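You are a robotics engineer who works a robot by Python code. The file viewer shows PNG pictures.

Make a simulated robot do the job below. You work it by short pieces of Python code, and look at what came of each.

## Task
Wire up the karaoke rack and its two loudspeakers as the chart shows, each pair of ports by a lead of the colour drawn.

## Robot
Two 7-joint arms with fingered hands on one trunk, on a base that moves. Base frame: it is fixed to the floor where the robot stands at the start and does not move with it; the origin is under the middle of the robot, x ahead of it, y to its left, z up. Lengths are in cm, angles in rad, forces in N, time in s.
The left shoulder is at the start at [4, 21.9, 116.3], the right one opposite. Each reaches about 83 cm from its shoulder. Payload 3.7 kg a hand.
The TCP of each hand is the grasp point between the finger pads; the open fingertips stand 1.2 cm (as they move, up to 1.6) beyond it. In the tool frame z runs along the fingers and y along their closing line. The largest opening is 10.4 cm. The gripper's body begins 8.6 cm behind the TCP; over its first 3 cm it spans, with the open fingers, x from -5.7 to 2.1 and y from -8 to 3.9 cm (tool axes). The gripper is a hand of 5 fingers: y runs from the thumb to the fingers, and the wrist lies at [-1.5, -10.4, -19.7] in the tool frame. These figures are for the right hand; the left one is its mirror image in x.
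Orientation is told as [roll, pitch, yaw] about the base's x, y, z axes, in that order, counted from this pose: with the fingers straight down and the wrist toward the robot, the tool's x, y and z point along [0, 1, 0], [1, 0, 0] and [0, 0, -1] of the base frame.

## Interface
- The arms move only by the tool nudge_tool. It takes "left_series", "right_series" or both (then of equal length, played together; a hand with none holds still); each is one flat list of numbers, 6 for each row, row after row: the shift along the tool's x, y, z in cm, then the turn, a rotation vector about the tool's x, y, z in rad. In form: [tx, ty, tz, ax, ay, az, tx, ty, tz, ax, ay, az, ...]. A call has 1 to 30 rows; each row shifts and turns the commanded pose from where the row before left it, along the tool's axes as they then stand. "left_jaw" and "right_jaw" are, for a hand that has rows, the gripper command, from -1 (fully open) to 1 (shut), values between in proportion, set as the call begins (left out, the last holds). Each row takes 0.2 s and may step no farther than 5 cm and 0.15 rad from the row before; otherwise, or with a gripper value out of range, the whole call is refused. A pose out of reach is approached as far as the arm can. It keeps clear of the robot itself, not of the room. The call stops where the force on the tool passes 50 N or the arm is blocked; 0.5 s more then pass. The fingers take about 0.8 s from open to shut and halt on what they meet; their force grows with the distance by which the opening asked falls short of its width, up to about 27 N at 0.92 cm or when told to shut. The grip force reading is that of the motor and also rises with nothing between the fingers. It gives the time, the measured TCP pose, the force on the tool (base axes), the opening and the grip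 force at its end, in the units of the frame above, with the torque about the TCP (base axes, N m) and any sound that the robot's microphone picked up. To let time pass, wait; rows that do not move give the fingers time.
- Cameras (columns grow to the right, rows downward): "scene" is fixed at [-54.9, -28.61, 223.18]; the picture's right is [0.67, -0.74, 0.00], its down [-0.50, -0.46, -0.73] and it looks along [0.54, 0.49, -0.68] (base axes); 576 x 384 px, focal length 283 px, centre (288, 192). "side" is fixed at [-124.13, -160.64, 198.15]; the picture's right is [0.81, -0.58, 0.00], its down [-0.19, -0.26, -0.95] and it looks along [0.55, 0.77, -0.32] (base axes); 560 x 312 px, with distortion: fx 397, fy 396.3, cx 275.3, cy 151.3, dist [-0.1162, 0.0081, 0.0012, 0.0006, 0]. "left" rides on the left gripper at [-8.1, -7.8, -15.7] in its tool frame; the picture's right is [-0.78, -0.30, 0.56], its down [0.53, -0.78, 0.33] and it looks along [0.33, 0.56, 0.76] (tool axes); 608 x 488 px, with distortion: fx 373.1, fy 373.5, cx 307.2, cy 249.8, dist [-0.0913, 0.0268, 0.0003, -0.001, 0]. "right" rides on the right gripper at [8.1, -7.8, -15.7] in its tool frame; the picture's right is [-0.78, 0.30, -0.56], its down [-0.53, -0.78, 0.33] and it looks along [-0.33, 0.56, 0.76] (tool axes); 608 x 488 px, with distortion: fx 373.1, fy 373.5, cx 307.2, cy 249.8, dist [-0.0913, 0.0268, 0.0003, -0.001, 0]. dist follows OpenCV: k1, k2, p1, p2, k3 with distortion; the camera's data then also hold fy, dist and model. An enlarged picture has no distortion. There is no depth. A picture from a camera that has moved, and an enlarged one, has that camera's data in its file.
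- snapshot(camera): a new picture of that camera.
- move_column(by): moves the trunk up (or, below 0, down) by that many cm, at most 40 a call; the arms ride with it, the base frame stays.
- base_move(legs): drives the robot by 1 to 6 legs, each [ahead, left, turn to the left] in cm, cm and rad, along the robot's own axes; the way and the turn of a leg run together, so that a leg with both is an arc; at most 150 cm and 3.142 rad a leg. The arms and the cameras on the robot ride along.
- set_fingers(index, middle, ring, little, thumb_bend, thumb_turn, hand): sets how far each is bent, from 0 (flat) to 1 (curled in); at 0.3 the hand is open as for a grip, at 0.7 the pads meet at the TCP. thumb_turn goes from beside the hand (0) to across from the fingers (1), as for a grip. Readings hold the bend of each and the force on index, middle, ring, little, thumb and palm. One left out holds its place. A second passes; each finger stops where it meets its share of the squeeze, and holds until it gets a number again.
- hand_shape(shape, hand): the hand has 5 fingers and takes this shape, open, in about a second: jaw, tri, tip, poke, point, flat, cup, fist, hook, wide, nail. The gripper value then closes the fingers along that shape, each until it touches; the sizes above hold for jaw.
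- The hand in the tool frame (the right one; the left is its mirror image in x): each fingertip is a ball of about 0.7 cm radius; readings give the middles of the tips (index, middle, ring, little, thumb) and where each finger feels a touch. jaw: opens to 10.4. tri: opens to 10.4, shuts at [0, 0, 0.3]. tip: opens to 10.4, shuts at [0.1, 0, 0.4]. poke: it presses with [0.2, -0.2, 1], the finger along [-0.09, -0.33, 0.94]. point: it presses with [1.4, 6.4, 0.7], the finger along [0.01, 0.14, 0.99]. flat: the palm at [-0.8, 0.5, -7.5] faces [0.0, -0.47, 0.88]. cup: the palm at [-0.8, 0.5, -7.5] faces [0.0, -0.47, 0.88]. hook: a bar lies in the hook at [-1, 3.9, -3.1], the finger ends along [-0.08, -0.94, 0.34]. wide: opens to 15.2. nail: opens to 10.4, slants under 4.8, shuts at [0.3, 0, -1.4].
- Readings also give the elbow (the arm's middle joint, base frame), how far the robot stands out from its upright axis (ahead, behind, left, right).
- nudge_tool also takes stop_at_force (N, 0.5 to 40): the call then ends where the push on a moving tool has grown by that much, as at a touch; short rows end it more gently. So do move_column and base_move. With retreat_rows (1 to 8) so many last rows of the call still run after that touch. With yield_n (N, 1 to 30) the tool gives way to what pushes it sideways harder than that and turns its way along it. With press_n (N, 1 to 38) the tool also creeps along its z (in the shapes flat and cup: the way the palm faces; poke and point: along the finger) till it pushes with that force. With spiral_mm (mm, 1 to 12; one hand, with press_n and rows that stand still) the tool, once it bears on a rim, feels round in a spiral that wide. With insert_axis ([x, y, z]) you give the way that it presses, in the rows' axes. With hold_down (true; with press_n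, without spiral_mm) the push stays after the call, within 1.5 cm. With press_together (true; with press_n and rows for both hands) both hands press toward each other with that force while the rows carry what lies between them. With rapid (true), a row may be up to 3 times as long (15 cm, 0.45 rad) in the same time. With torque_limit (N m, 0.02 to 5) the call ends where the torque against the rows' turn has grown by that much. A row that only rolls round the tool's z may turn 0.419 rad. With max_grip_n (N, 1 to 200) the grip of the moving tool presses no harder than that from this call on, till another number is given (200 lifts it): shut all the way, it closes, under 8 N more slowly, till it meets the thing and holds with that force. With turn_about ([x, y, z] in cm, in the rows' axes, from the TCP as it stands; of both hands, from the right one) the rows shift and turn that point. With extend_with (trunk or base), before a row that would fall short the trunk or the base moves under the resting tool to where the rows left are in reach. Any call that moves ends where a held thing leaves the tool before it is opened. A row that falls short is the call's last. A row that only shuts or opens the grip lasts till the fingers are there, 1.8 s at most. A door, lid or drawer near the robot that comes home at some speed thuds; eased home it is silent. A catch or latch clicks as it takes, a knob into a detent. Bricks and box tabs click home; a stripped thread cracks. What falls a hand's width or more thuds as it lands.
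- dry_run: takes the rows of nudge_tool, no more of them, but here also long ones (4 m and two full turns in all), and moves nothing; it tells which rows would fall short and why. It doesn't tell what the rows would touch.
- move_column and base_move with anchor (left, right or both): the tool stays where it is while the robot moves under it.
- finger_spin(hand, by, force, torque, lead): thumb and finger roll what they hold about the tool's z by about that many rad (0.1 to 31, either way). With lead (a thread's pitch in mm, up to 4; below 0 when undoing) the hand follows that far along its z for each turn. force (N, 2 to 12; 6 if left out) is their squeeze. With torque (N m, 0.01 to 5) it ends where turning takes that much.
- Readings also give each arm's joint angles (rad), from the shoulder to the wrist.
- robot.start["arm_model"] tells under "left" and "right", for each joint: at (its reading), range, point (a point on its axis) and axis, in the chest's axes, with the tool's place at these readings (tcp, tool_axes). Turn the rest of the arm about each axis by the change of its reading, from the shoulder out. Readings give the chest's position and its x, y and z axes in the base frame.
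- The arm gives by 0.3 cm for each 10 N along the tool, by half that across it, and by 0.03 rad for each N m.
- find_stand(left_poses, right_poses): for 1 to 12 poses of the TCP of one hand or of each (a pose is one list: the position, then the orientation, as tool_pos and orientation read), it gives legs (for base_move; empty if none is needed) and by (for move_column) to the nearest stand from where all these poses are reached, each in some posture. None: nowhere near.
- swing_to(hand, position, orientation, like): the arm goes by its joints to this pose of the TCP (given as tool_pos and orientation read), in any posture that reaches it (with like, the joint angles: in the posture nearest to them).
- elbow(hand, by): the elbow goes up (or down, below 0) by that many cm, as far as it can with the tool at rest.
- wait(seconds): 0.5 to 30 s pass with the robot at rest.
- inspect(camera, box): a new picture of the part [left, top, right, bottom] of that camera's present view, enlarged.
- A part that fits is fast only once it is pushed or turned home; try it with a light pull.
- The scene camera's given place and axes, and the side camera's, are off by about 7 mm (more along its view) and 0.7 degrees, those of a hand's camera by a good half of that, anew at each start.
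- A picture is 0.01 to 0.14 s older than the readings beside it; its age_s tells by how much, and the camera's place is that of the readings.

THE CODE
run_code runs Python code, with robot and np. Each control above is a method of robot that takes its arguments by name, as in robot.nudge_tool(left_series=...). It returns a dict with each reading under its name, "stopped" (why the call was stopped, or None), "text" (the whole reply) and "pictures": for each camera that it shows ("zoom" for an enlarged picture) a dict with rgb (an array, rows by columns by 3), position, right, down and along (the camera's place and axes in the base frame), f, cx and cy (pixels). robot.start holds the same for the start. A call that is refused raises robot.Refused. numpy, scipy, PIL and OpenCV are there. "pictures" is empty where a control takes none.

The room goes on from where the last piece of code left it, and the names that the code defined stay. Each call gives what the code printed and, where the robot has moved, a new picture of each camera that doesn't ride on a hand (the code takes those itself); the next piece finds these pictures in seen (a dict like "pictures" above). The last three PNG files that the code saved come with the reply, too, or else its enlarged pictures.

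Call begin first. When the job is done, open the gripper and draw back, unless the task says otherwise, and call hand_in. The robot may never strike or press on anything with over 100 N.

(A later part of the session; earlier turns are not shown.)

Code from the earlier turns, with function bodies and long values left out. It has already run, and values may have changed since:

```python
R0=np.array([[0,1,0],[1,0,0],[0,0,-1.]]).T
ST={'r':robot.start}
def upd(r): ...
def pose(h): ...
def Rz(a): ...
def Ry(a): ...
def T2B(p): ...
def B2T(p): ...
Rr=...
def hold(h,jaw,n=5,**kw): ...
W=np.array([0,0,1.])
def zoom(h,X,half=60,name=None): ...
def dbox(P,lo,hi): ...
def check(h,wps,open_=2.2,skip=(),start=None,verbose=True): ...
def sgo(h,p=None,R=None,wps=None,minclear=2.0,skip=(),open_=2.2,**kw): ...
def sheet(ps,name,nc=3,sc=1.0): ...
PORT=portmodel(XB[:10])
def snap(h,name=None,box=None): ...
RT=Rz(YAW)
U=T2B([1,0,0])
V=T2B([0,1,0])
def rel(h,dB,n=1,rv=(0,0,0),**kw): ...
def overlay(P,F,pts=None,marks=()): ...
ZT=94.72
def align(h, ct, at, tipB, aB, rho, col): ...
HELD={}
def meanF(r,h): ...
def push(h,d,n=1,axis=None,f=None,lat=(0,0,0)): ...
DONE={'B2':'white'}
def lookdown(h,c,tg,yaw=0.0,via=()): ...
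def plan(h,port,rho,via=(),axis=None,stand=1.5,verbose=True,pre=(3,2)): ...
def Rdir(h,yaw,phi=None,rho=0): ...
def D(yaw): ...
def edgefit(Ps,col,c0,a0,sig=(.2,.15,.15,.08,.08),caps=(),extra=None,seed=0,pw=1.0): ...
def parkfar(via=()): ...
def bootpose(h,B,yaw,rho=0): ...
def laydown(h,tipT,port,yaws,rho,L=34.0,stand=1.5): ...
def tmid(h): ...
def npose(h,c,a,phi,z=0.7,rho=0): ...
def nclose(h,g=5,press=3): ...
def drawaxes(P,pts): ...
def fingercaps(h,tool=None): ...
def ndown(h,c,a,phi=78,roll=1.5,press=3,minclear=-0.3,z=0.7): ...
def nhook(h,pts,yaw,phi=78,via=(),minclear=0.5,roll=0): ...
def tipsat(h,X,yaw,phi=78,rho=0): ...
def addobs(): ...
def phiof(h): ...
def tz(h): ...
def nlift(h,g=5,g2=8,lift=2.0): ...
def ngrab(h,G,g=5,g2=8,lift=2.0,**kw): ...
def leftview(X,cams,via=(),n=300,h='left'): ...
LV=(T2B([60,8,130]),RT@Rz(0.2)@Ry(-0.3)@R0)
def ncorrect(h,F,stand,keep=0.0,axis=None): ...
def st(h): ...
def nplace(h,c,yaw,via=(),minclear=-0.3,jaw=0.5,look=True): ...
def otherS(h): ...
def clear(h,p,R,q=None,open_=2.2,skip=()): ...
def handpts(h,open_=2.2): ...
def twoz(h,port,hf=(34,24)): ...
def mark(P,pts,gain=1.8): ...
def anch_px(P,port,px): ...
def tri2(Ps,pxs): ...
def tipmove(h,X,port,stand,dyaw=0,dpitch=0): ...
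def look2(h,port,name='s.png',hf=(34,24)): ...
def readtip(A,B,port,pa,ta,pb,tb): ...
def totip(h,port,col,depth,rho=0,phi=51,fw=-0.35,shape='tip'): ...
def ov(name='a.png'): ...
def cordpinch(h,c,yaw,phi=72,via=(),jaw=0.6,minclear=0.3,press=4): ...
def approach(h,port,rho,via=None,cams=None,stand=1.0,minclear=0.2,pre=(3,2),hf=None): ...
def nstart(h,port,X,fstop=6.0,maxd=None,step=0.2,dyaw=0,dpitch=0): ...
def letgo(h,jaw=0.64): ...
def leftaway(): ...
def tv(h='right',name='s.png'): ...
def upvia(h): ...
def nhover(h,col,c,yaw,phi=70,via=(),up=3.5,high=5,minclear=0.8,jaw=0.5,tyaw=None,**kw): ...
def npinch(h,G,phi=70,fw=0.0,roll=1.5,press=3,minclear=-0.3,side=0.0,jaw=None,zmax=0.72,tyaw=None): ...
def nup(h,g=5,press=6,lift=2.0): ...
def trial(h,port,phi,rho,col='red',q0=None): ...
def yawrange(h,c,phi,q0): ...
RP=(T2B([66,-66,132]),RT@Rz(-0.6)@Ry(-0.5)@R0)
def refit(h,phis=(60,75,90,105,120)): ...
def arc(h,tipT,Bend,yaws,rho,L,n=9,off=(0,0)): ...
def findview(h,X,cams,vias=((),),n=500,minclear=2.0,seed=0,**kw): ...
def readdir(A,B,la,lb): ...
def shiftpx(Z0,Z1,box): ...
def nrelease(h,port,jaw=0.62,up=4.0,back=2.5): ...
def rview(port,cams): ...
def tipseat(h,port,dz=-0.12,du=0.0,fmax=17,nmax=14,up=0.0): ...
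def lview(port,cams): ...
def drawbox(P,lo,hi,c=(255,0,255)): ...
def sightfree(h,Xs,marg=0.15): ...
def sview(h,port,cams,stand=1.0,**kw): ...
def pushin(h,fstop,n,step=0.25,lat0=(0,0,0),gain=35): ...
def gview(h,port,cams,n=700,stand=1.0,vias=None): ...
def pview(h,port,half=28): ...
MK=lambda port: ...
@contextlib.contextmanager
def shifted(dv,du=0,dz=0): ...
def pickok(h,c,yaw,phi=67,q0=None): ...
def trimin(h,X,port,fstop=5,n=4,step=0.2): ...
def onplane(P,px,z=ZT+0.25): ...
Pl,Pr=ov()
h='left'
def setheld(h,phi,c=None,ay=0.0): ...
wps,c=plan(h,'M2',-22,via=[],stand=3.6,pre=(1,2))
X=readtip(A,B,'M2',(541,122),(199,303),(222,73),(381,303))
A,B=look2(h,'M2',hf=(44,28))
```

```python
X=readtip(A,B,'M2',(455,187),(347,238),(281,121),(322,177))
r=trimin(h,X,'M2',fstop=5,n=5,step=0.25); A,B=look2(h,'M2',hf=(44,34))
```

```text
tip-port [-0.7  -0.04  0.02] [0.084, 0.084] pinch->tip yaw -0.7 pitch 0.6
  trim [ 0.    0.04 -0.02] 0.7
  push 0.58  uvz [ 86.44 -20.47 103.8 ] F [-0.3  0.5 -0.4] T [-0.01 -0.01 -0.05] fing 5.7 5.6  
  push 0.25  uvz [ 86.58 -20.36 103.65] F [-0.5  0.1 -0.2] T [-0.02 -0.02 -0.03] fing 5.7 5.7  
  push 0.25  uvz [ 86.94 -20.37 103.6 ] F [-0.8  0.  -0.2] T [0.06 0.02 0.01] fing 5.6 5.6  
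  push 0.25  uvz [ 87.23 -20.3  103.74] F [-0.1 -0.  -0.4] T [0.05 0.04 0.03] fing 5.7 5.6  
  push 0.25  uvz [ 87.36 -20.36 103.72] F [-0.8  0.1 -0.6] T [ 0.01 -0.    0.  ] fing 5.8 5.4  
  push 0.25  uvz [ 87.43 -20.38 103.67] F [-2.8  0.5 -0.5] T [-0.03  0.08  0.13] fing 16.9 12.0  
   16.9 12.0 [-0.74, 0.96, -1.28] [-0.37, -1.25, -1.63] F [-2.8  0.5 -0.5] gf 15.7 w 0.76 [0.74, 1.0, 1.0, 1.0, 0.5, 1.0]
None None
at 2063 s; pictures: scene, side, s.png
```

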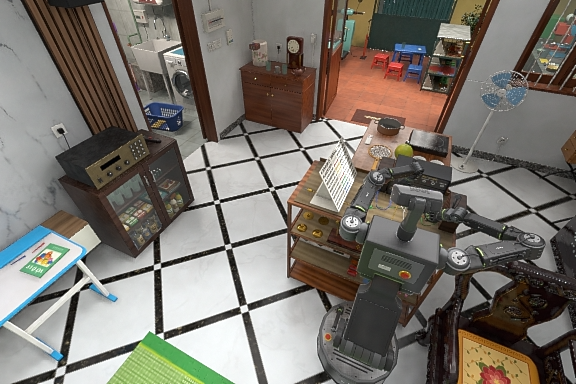

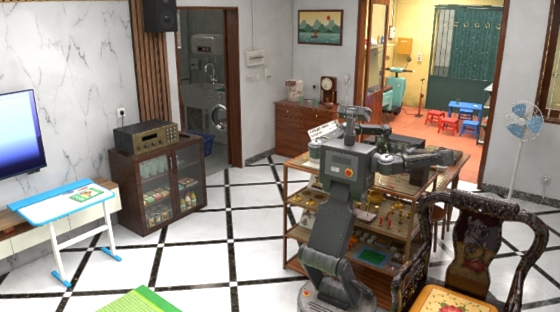

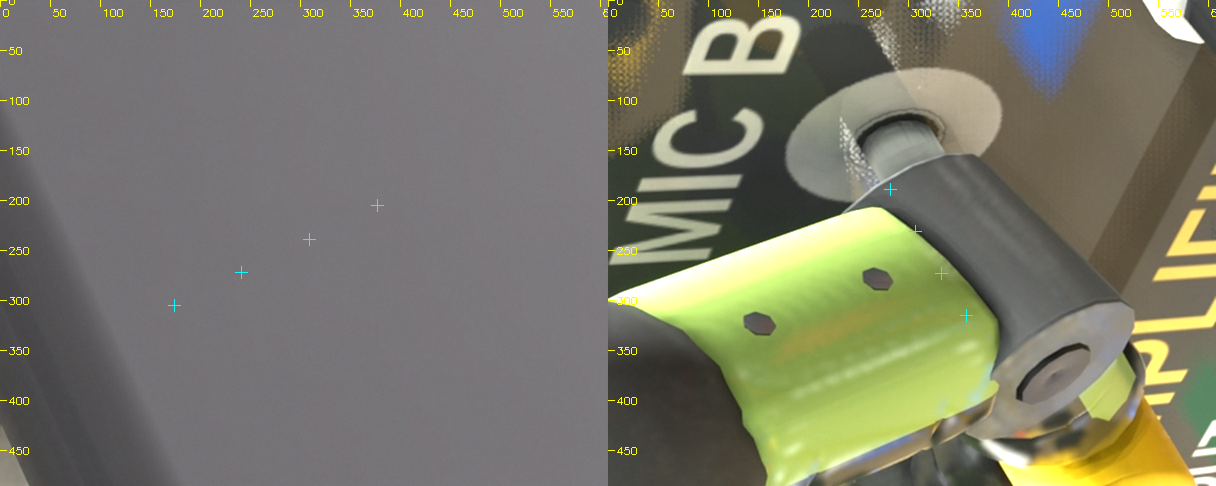

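```python
r=upd(robot.wait(seconds=1.0)); st(h); print(B2T(r['left_torque']),r['left_finger forces'],[ (k,r[k]) for k in r if 'touch' in k and k.startswith('left')])
Zs=zoom('right',PORT['M2']-U*2.5,90); sheet([Zs,snap('right')],'s.png',nc=2)
```

```text
7.9 8.8 [-0.39, 1.0, -1.39] [-0.41, -1.41, -1.53] F [-0.2 -0.3  0.1] gf 13.1 w 0.82 [0.75, 1.0, 1.0, 1.0, 0.5, 1.0]
[ 0.06 -0.05 -0.04] [7.9, 0.0, 0.1, 0.0, 8.8, 0.0] [('left_touch', [[-0.19, 0.47, -1.14], None, None, None, [-0.26, -0.74, -1.4]])]
at 2064 s; pictures: scene, side, s.png
```

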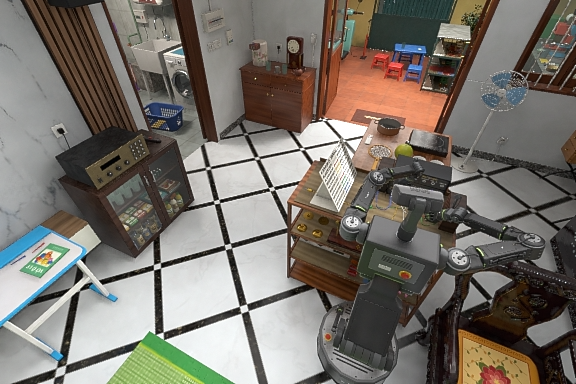

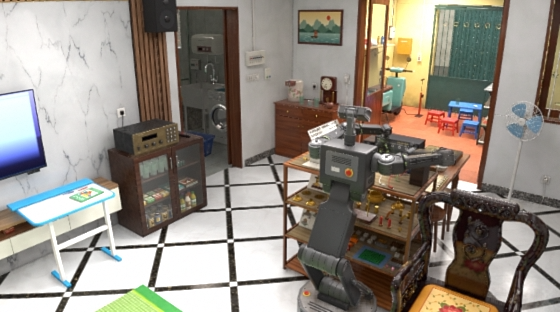

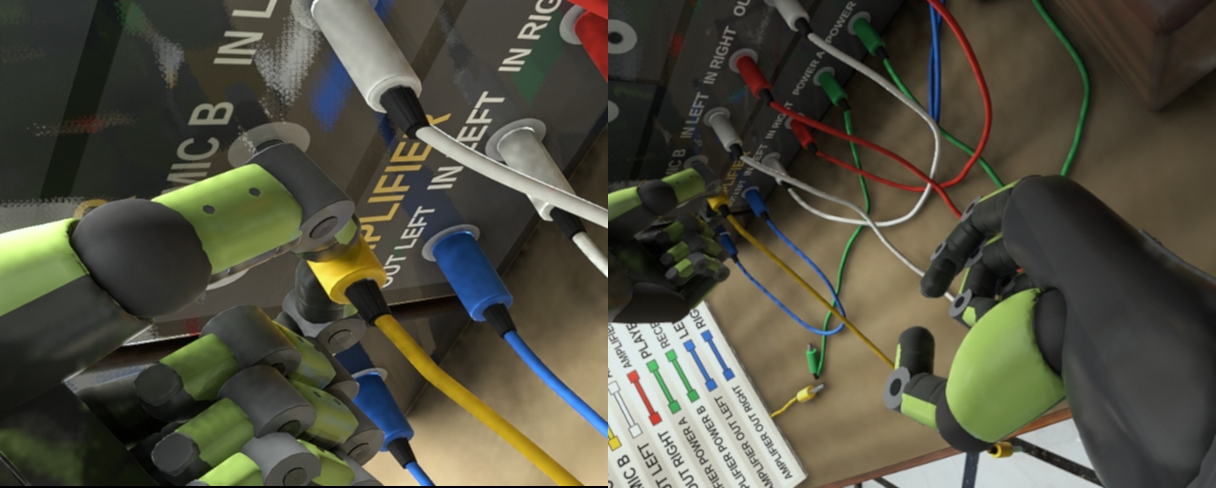

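```python
r=hold(h,1,n=2,max_grip_n=18); upd(robot.wait(seconds=0.5))
r=pushin(h,13,11,step=0.25); Zs=zoom('right',PORT['M2']-U*1.5,70); sheet([Zs,snap('right')],'s.png',nc=2)
```

```text
push 0.25  uvz [ 87.82 -20.51 103.67] F [-2.4 -1.1  1.1] T [ 0.02 -0.09 -0.04] fing 14.0 15.1  
  push 0.25  uvz [ 88.01 -20.44 103.9 ] F [-2.7 -0.8  0.2] T [-0.01 -0.06  0.  ] fing 14.3 14.9  
  push 0.25  uvz [ 88.2  -20.39 103.78] F [-4.4 -0.   0. ] T [-0.   -0.07 -0.02] fing 14.8 15.0  
  push 0.25  uvz [ 88.37 -20.41 103.73] F [-6.8  0.6 -0.2] T [-0.01 -0.08  0.04] fing 15.7 15.1  
  push 0.25  uvz [ 88.5  -20.49 103.65] F [-9.2  0.5  0.4] T [-0.06 -0.13  0.03] fing 16.0 15.4  
  push 0.25  uvz [ 88.77 -20.36 103.83] F [-7.4  0.6  0.3] T [-0.   -0.11  0.  ] fing 15.9 15.0  
  push 0.25  uvz [ 89.05 -20.43 103.64] F [-8.5  0.7 -0.2] T [ 0.01 -0.12  0.06] fing 15.9 14.9  
  push 0.25  uvz [ 89.43 -20.42 103.74] F [-8.8  0.7 -0.1] T [ 0.02 -0.11  0.04] fing 15.9 14.7  
  push 0.25  uvz [ 89.7  -20.46 103.93] F [-7.7  0.7 -0. ] T [ 0.02 -0.09  0.03] fing 16.0 14.6 ['heard: snap'] 
   16.0 14.6 [-0.44, 1.07, -1.37] [-0.34, -1.2, -1.57] F [-7.7  0.7 -0. ] gf 17.6 w 0.77 [0.75, 1.0, 1.0, 1.0, 0.5, 1.0]
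at 2076 s; pictures: scene, side, s.png
```

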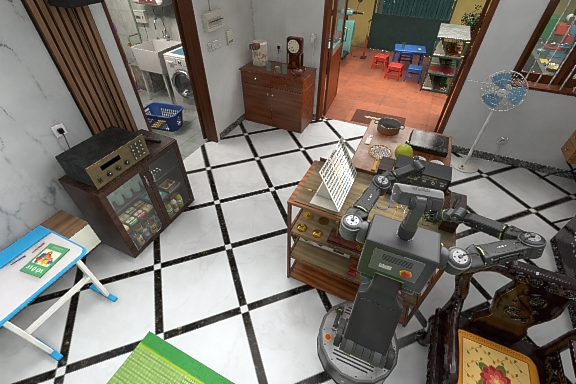

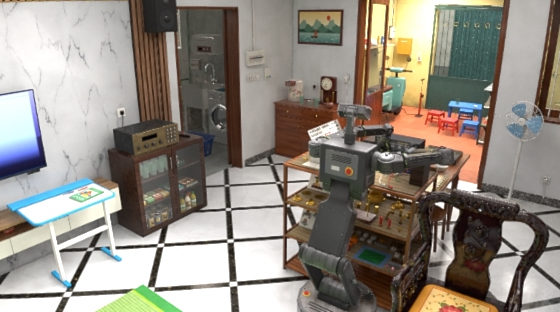

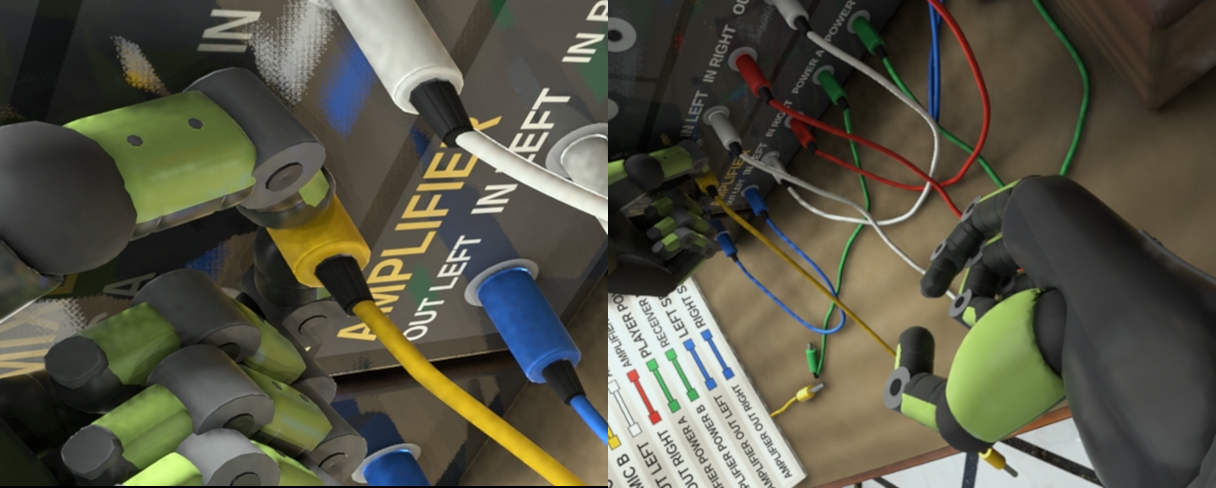

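```python
r=push(h,0.12); nrelease(h,'M2',jaw=0.55); print(DONE)
Zs=zoom('right',PORT['M2']-U*1.2,70)
pr,Rr=pose('right'); sgo('right',wps=[(pr+W*9-V*4-U*3,Rr)],quiet=True)
Pl,Pr=ov(); sheet([Zs,Pl,Pr],'s.png',nc=3)
```

```text
push 0.12  uvz [ 89.81 -20.45 103.8 ] F [-10.9   2.2   0.5] T [-0.05 -0.15  0.02] fing 16.8 14.2  
  pull test 2.7 N 16.5
{'B2': 'white', 'SR': 'blue', 'B6': 'blue', 'B5': 'green', 'B4': 'green', 'B3': 'red', 'SL': 'blue', 'B1': 'blue', 'M6': 'red', 'M5': 'white', 'M3': 'white', 'M4': 'red', 'M2': 'yellow'}
Traceback (most recent call last):
  File "code305", line 3, in <module>
    pr,Rr=pose('right'); sgo('right',wps=[(pr+W*9-V*4-U*3,Rr)],quiet=True)
                         ~~~^^^^^^^^^^^^^^^^^^^^^^^^^^^^^^^^^^^^^^^^^^^^^^
  File "code32", line 50, in sgo
    if c['clear'][0]<minclear or c['err']>0.5: raise RuntimeError('unsafe path %s %s margin %.2f err %.2f q %s'%(h,c['clear'],c['margin'],c['err'],c['end'][2]))
                                               ^^^^^^^^^^^^^^^^^^^^^^^^^^^^^^^^^^^^^^^^^^^^^^^^^^^^^^^^^^^^^^^^^^^^^^^^^^^^^^^^^^^^^^^^^^^^^^^^^^^^^^^^^^^^^^^^^
RuntimeError: unsafe path right (1.9, 'spkR', 'hand', 35) margin 0.29 err 0.00 q [ 1.69  1.26 -1.49  2.23 -1.5   0.88 -0.77]
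at 2084 s; pictures: scene, side, 2563_zoom.png
```

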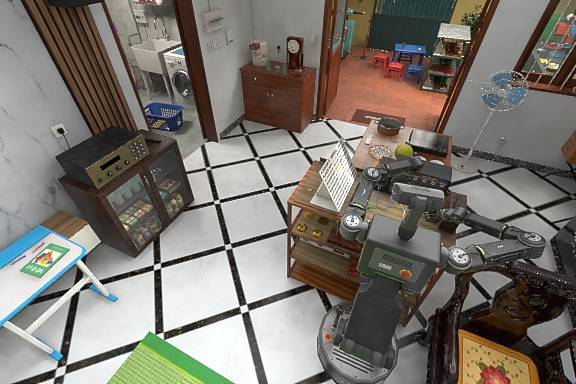

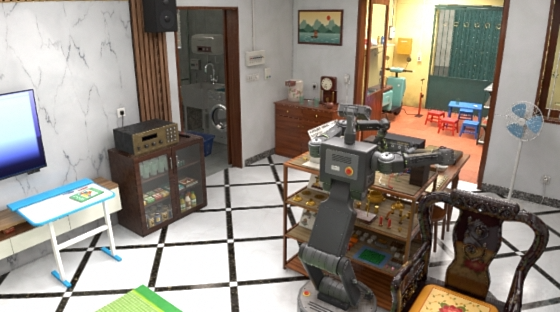

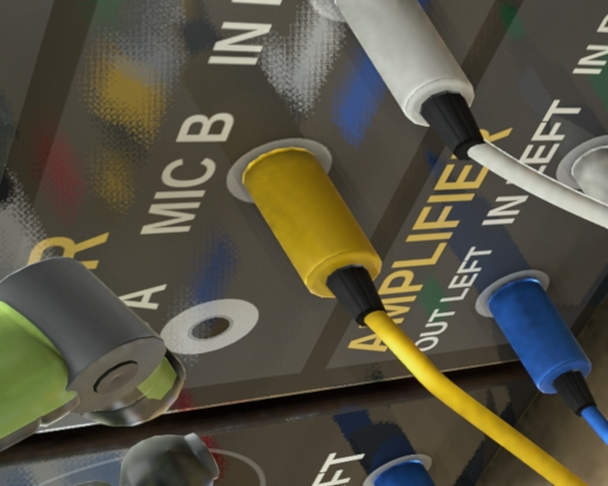

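```python
pr,Rr=pose('right'); sgo('right',wps=[(pr+W*9-U*3,Rr)],quiet=True,minclear=1.5)
Pl,Pr=ov(); sheet([Pl,Pr],'s.png',nc=2)
```

```text
at 2095 s; pictures: scene, side, a.png, s.png
```

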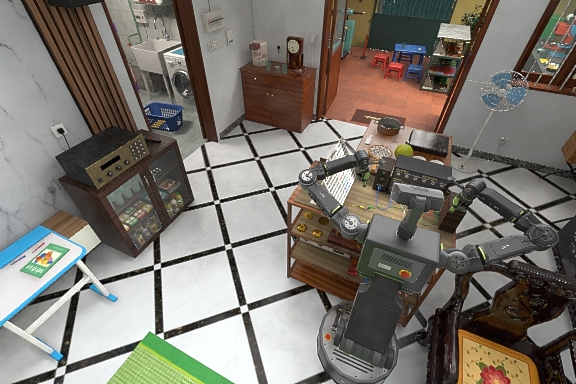

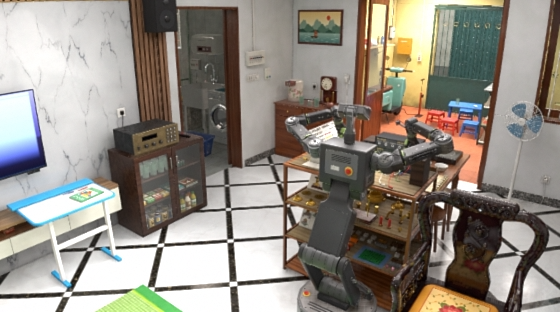

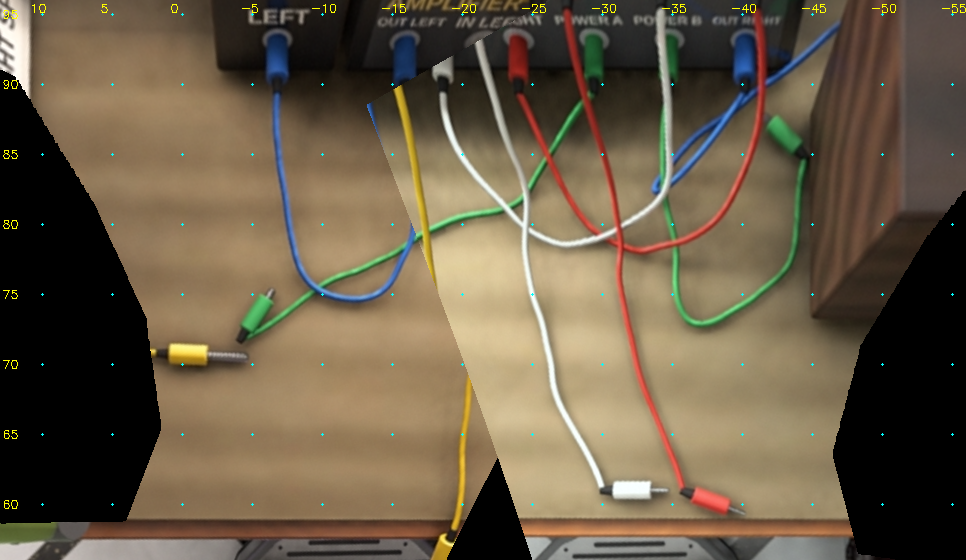

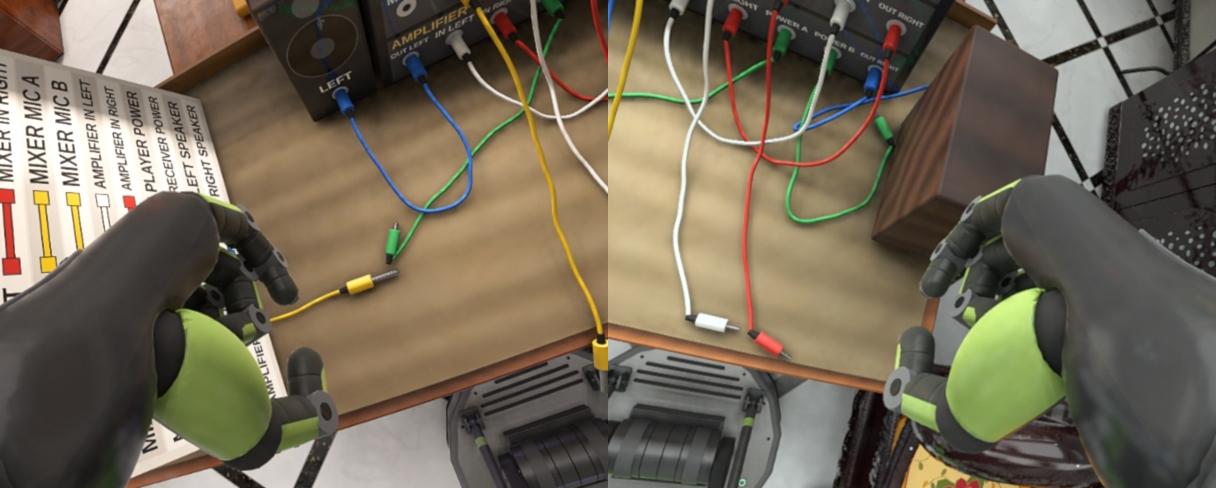

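```python
sgo('right',*RP,quiet=True); parkfar()
ok=findview('left',T2B([66,15,95.5]),[[48,26,112],[46,22,110],[50,30,116],[45,20,114]],vias=((),[(T2B([52,26,128]),None)]),n=900,minclear=2.5)
if ok:
    P=snap('left'); Z=zoom('left',T2B([66,14,95.5]),90); sheet([P,Z],'s.png',nc=2)
```

```text
candidates 48
  cam [ 51.85  33.22 114.8 ] tcp [48.47 22.32 99.62]
at 2104 s; pictures: scene, side, s.png
```

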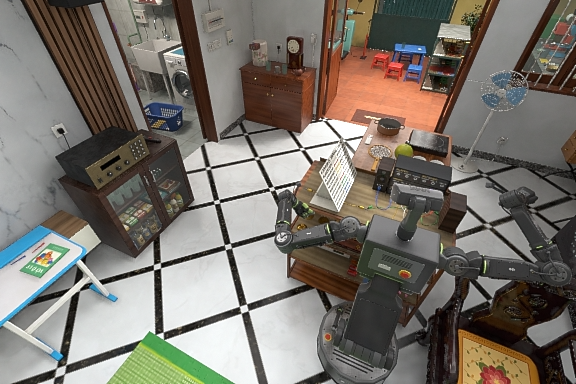

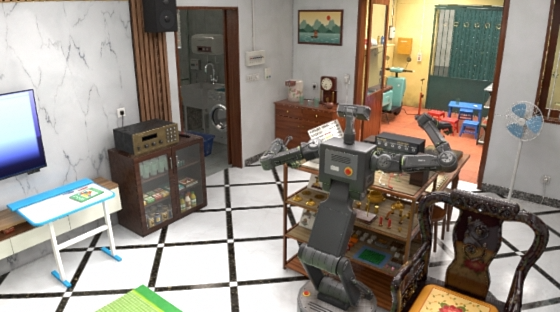

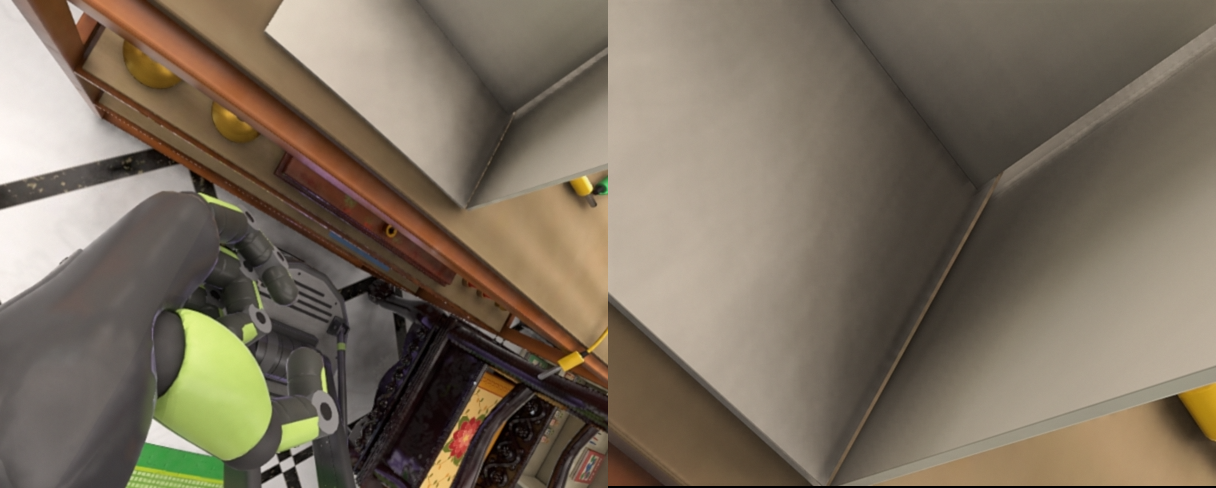

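```python
ok=findview('left',T2B([71,24,95.5]),[[72,50,118],[70,48,122],[74,52,124],[68,52,116]],vias=((),[(T2B([52,36,118]),None)],[(T2B([54,40,122]),None)]),n=900,minclear=2.5)
if ok:
    P=snap('left'); Z=zoom('left',T2B([71,20,95.5]),110); sheet([P,Z],'s.png',nc=2)
```

```text
candidates 34
  cam [ 69.97  44.34 122.3 ] tcp [ 66.17  34.96 106.23]
at 2106 s; pictures: scene, side, s.png
```

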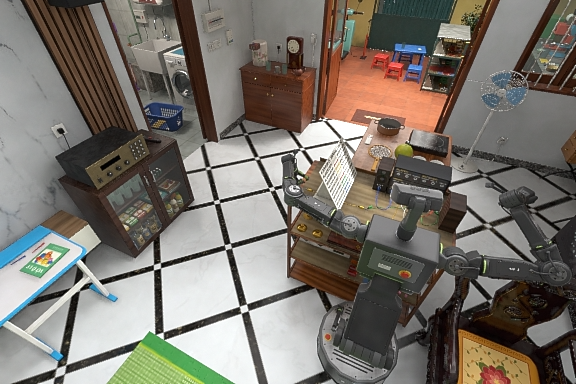

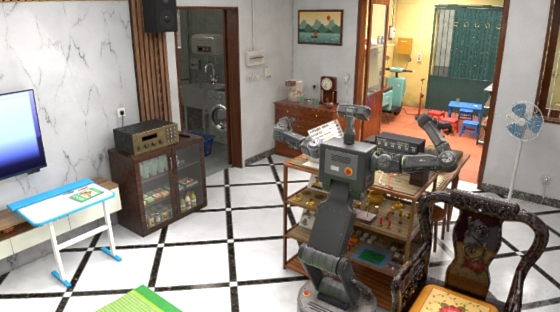

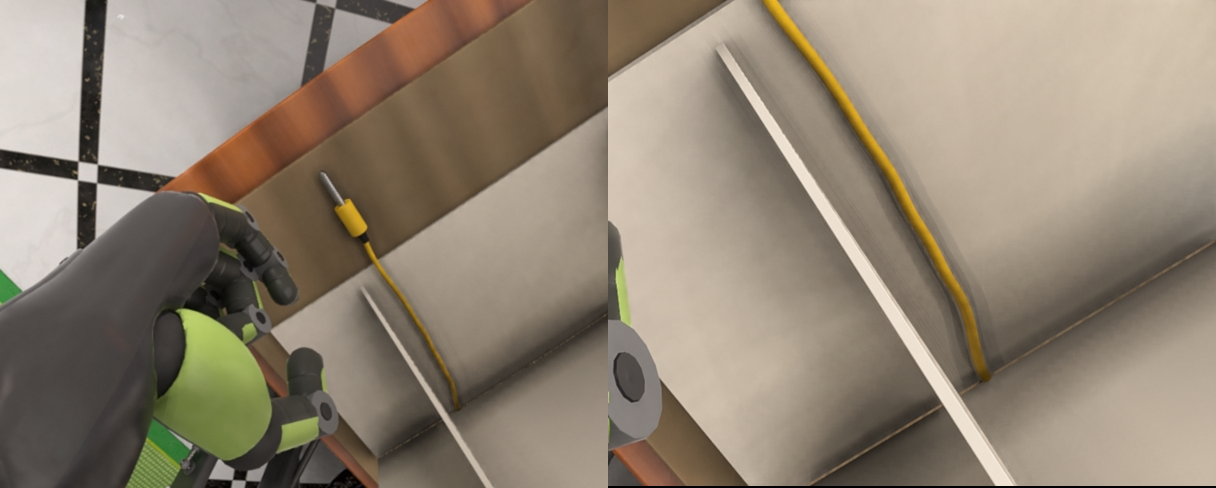

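```python
h='left'; pl,Rl=pose(h)
parkfar(via=[(T2B([60,36,118]),Rl),(T2B([56,34,130]),Rl)][:1]+[(T2B([54,32,132]),RT@Rz(0.4)@Ry(-0.6)@R0)])
G=nhover(h,'yellow',(70.8,-0.4),-90,phi=63,via=[LV,(T2B([66,-2,116]),Rdir(h,-60,np.radians(63)))],jaw=0.5)
print(ST['r']['left_joint angles']); sheet([overlay(G['Z'],G),snap(h)],'s.png',nc=2)
```

```text
yellow c [70.63 -0.4  95.37] yaw -94.0 pitch 4.0 r 0.700 L 2.600 [(0.45, 117)]
[1.545, 1.297, -1.833, 2.08, -2.032, 0.59, -1.997]
at 2119 s; pictures: scene, side, s.png
```

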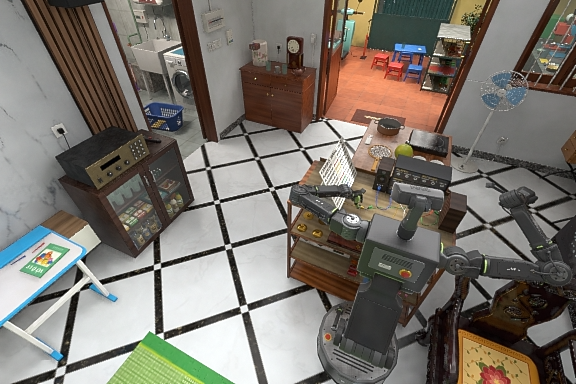

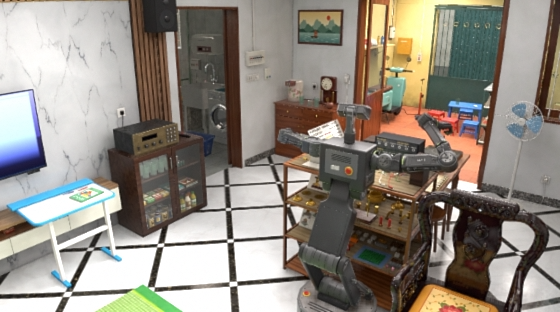

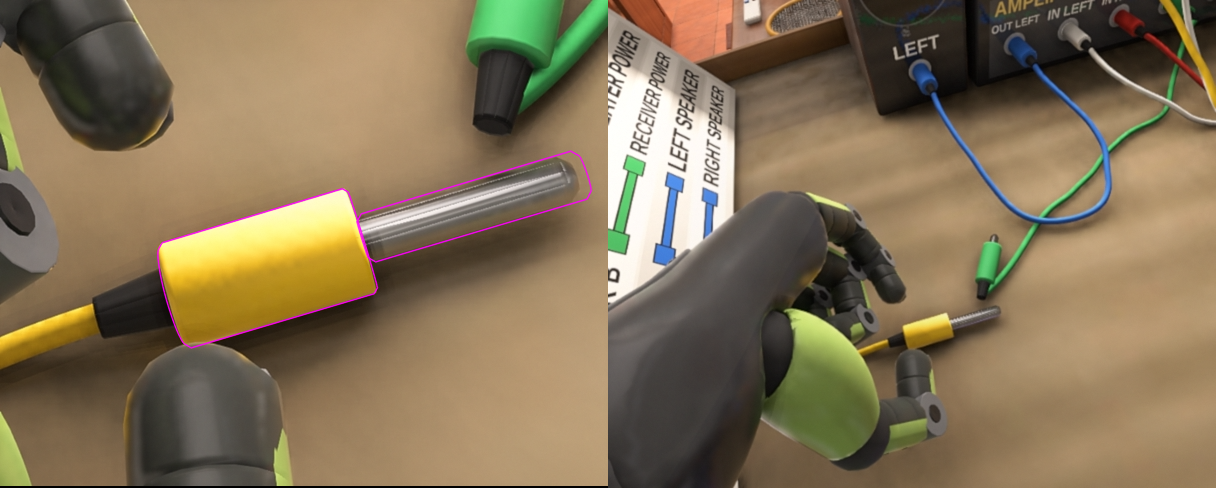

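```python
a,G2=npinch(h,G,phi=63,fw=-0.3); F=nup(h,g=16,press=6)
for k in range(4):
    r=rel(h,-V*2.5-U*0.3+W*0.6,4,stop_at_force=2.0); s_=r['stopped']; r=upd(robot.wait(seconds=0.5)); print(B2T(r['left_tool_pos']),B2T(meanF(r,h)).round(2),s_)
    if s_: break
st(h)
S=robot.inspect(camera='scene',box=[290,150,410,230])['pictures']['zoom']
sheet([overlay(F['Z'],F),S],'s.png',nc=2)
```

```text
tips z-ZT [0.49 0.56] F [ 0.6 -0.8  3. ] [0.0, 0.0, 0.0, 0.0, 3.5, 0.0] [None, None, None, None, [0.21, -2.29, -0.81]]
  closed  [16.6, 0.0, 0.0, 0.1, 17.5, 0.1] 0.86 [0.41 0.47]
  held 6.7 6.5 ct [-0.5  -0.07 -1.45] at [-0.91 -0.    0.41] [(0.43, 99)] tips [-0.36, 0.95, -1.35] [-0.33, -1.33, -1.56]
  phi 66.0 [-0.06  0.15]
   6.7 6.5 [-0.36, 0.95, -1.35] [-0.33, -1.33, -1.56] F [ 0.6  0.5 -0.5] gf 7.6 w 0.87 [0.74, 1.0, 1.0, 1.0, 0.5, 1.0]
[70.31 -3.02 96.02] [ 0.22  0.74 -0.58] None
[70.1  -5.57 96.62] [ 0.25  0.85 -0.33] None
[69.64 -8.05 97.2 ] [ 0.49  0.8  -0.55] None
[ 69.37 -10.66  97.86] [ 0.33  0.59 -0.21] None
   6.4 6.1 [-0.36, 0.95, -1.35] [-0.33, -1.33, -1.56] F [ 0.3  0.6 -0.2] gf 7.2 w 0.87 [0.74, 1.0, 1.0, 1.0, 0.5, 1.0]
at 2135 s; pictures: scene, side, s.png
```

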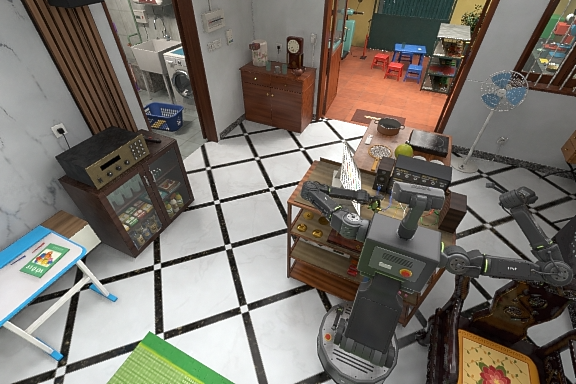

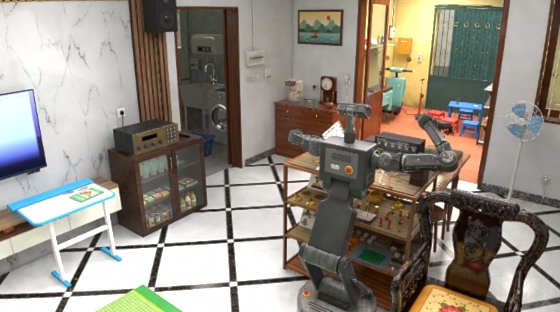

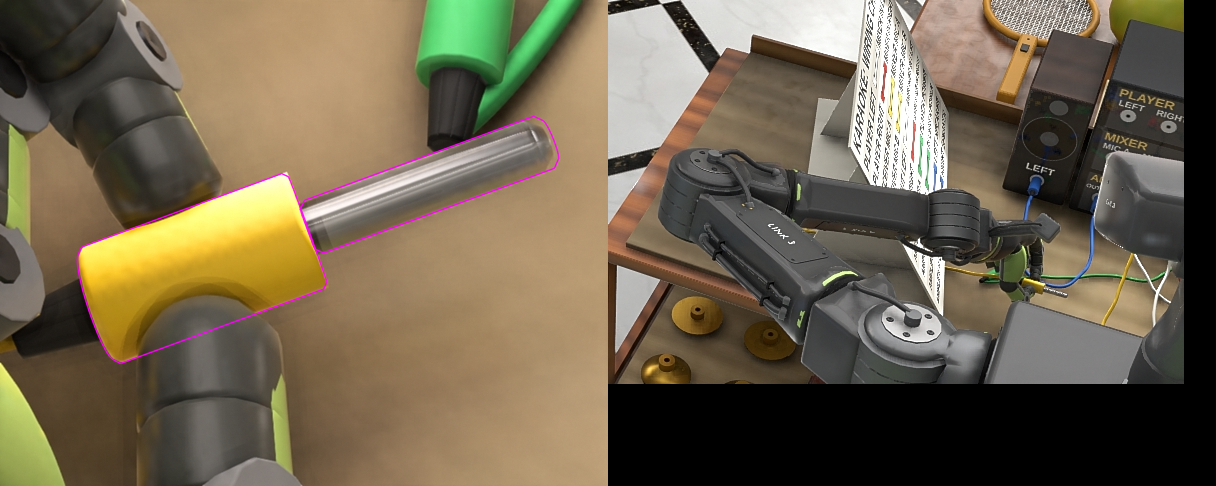

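```python
print([onplane(S,q,ZT) for q in ((335,310),(339,115),(210,98),(200,240))])
Pr=lookdown('right',[64,-37,135.],[74,-50,95],-0.2)
print(B2T(pose('right')[0]))
ok=findview('right',T2B([70,3,96]),[[52,-22,112],[50,-18,115],[54,-26,114],[50,-25,118]],vias=((),[(T2B([58,-36,122]),None)]),n=900,minclear=2.5)
if ok:
    P=snap('right'); Z=zoom('right',T2B([70,2,95.5]),80); sheet([mark(P,[],1.0),mark(Z,[],1.0)],'s.png',nc=2)
```

```text
[array([63.89, -0.98, 94.72]), array([102.6 ,   8.59,  94.72]), array([98.28, 27.22, 94.72]), array([68.65, 18.72, 94.72])]
[ 64.99 -43.52 116.9 ]
  candidates 25
  cam [ 55.62 -23.32 120.06] tcp [ 66.71 -19.17 105.46]
at 2141 s; pictures: scene, side, s.png
```

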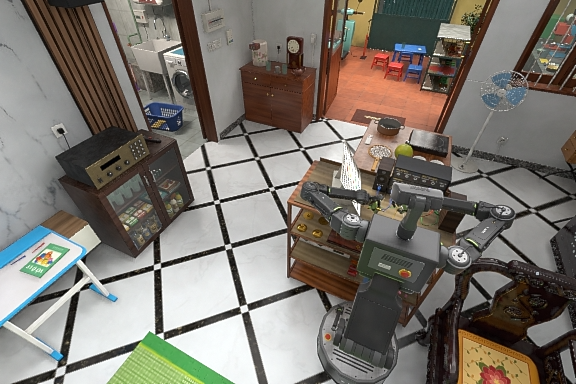

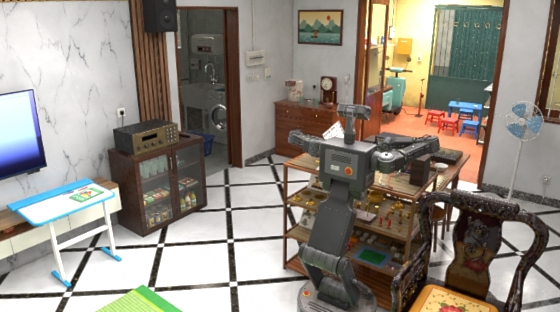

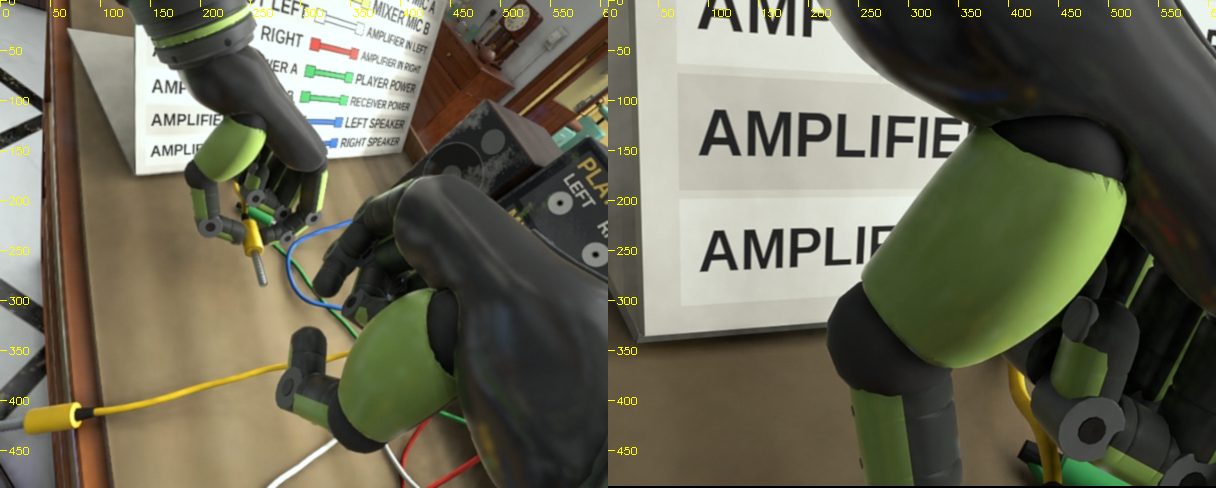

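```python
c0=onplane(P,(137,175),ZT+0.2); c1=onplane(P,(405,152),ZT+0.2); print(c0,c1,np.linalg.norm(c1-c0))
CH={'o':c0[:2].copy(),'th':np.arctan2(*(c1-c0)[[1,0]])}; print(CH['o'],np.degrees(CH['th']))
def toch(P):
    c,s=np.cos(CH['th']),np.sin(CH['th']); Q=np.atleast_2d(P)-np.array([CH['o'][0],CH['o'][1],ZT]); return np.stack([Q[:,0]*c+Q[:,1]*s,-Q[:,0]*s+Q[:,1]*c,Q[:,2]],1)
def fromch(x):
    c,s=np.cos(CH['th']),np.sin(CH['th']); return np.array([CH['o'][0]+x[0]*c-x[1]*s,CH['o'][1]+x[0]*s+x[1]*c,ZT+x[2]])
def dchart(P):
    n=np.array([0,-0.866,0.5]);t=np.array([0,0.5,0.866]);Q=toch(P)
    L=np.stack([Q[:,0],Q@t,Q@n],1); return np.minimum(dbox(L,[0,0,-0.5],[43,30.5,0]),dbox(Q,[7.5,8.8,0],[35.5,17.8,17.3]))
for h_ in ('left','right'): print(clear(h_,*pose(h_),np.array(ST['r'][h_+'_joint angles']),1.3,('tips',)))
pr,Rr=pose('right'); sgo('right',wps=[(pr-V*10+W*6-U*3,Rr),(T2B([62,-40,120]),Rr)],quiet=True,minclear=1.0)
print(B2T(pose('left')[0]))
```

```text
[63.07 -1.37 94.92] [105.35   8.83  94.92] 43.49927136191438
[63.07 -1.37] 13.571382858496369
(1.0, 'chart', 'arm', 61)
(6.5, 'other arm', '', 0)
Traceback (most recent call last):
  File "code312", line 11, in <module>
    pr,Rr=pose('right'); sgo('right',wps=[(pr-V*10+W*6-U*3,Rr),(T2B([62,-40,120]),Rr)],quiet=True,minclear=1.0)
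                         ~~~^^^^^^^^^^^^^^^^^^^^^^^^^^^^^^^^^^^^^^^^^^^^^^^^^^^^^^^^^^^^^^^^^^^^^^^^^^^^^^^^^^^
  File "code32", line 50, in sgo
    if c['clear'][0]<minclear or c['err']>0.5: raise RuntimeError('unsafe path %s %s margin %.2f err %.2f q %s'%(h,c['clear'],c['margin'],c['err'],c['end'][2]))
                                               ^^^^^^^^^^^^^^^^^^^^^^^^^^^^^^^^^^^^^^^^^^^^^^^^^^^^^^^^^^^^^^^^^^^^^^^^^^^^^^^^^^^^^^^^^^^^^^^^^^^^^^^^^^^^^^^^^
RuntimeError: unsafe path right (8.2, 'other arm', '', 0) margin 0.02 err 0.76 q [ 1.52  1.22 -0.94  2.15 -1.22  1.24 -2.98]
at 2141 s; pictures: none, as the robot has not moved
```

```python
Pr=lookdown('right',[64,-37,135.],[74,-50,95],-0.2); sgo('right',*RP,quiet=True)
h='left'; col,ct,at=HELD[h]; p,R=pose(h); cB=B2T(p+R@ct); print(cB, ST['r']['left_joint angles'])
for yw in (-94,-70,-50,-30):
    a=D(yw); p1,R1=align(h,ct,at,T2B([68.2,-10.0,ZT+0.7])+a*4.3,a,0,col)
    print(yw,end=' '); check(h,[(p1+W*2.5,R1),(p1,R1)],open_=1.3,skip=('tips','table'))
```

```text
[ 69.29 -10.31  99.38] [1.436, 1.044, -1.705, 2.171, -2.33, 0.759, -1.644]
-94 check left clear (1.1, 'chart', 'arm', 62) margin 0.33 err 0.00 q [ 1.18  1.03 -1.52  2.15 -2.4   0.84 -1.72]
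-70 check left clear (2.9, 'chart', 'arm', 61) margin 0.18 err 0.00 q [ 1.16  0.92 -1.55  2.26 -2.68  1.26 -1.17]
-50 check left clear (2.4, 'chart', 'arm', 61) margin 0.21 err 0.00 q [ 1.43  0.73 -1.86  2.26 -2.64  1.54 -0.64]
-30 check left clear (-0.5, 'chart', 'arm', 56) margin 0.21 err 0.00 q [ 1.69  0.45 -2.12  2.17 -2.32  1.63 -0.11]
at 2147 s; pictures: scene, side
```

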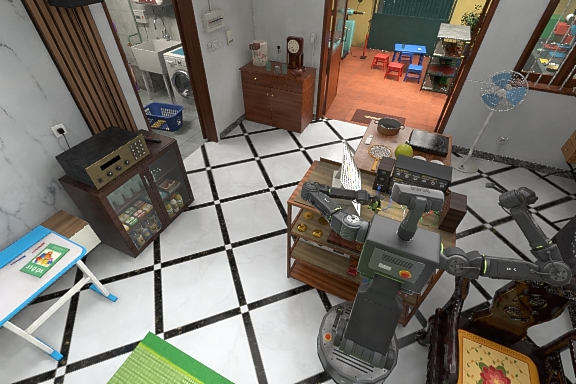

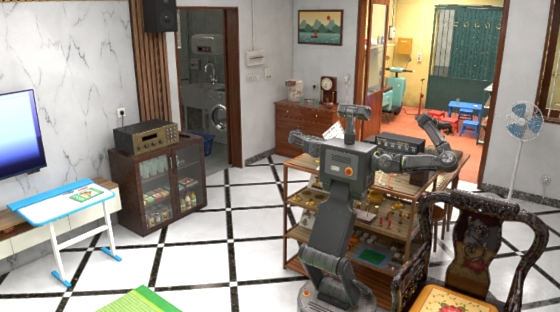

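```python
nplace(h,(68.2,-10.0),-72,look=False); p,R=pose(h); print(ST['r']['left_elbow'],B2T(ST['r']['left_elbow']))
for w in ([(p+W*10-V*3,R),(p+W*25-V*3,R),(T2B([62,-5,132]),LV[1])],[(p+W*8-V*6-U*3,R),(p+W*25-V*6-U*4,R),(T2B([60,-5,134]),LV[1])]):
    c=check(h,w,skip=('tips','table'))
```

```text
[37.34, 36.85, 117.54] [ 46.54  24.22 117.54]
check left clear (3.8, 'chart', 'arm', 59) margin 0.14 err 0.00 q [ 2.49  0.85 -1.54  2.19 -1.6   1.74 -1.7 ]
check left clear (2.8, 'chart', 'arm', 58) margin 0.07 err 0.00 q [ 2.55  0.84 -1.5   2.16 -1.53  1.78 -1.71]
at 2155 s; pictures: scene, side
```

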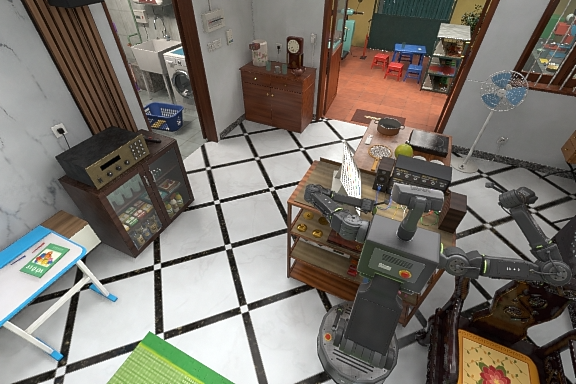

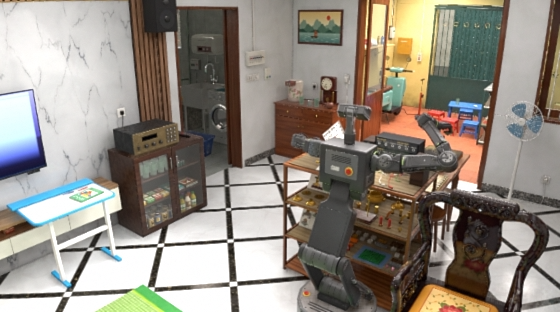

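```python
sgo(h,wps=[(p+W*10-V*3,R),(p+W*25-V*3,R),(T2B([62,-3,134]),LV[1]),(T2B([60,8,134]),RT@Rz(0.2)@Ry(-0.3)@R0),(T2B([58,24,136]),RT@Rz(0.4)@Ry(-0.6)@R0)],skip=('tips','table'),quiet=True)
J=T2B(fromch([10,0.5,0.3]))
ok=findview('left',J,[fromch([16,34,20]),fromch([18,36,22]),fromch([14,36,18]),fromch([20,38,24])],vias=((),[(T2B([56,34,124]),None)],[(T2B([58,38,124]),None)]),n=1000,minclear=2.5)
ims=[]
if ok:
    Pb=snap('left'); ims+=[Pb,zoom('left',J,35),zoom('left',T2B(fromch([10,18,0.3])),50)]
ok2=findview('right',J,[[66,-26,112],[62,-24,110],[70,-28,114],[58,-24,112]],vias=((),[(T2B([62,-40,122]),None)]),n=1000,minclear=2.5)
if ok2:
    Pf=snap('right'); ims+=[Pf,zoom('right',J,30)]
sheet(ims,'s.png',nc=3)
```

```text
candidates 23
  cam [ 71.69  34.21 117.92] tcp [ 65.97  24.79 102.45]
  candidates 97
  cam [ 61.19 -25.92 117.17] tcp [ 72.18 -22.26 102.37]
at 2169 s; pictures: scene, side, s.png
```

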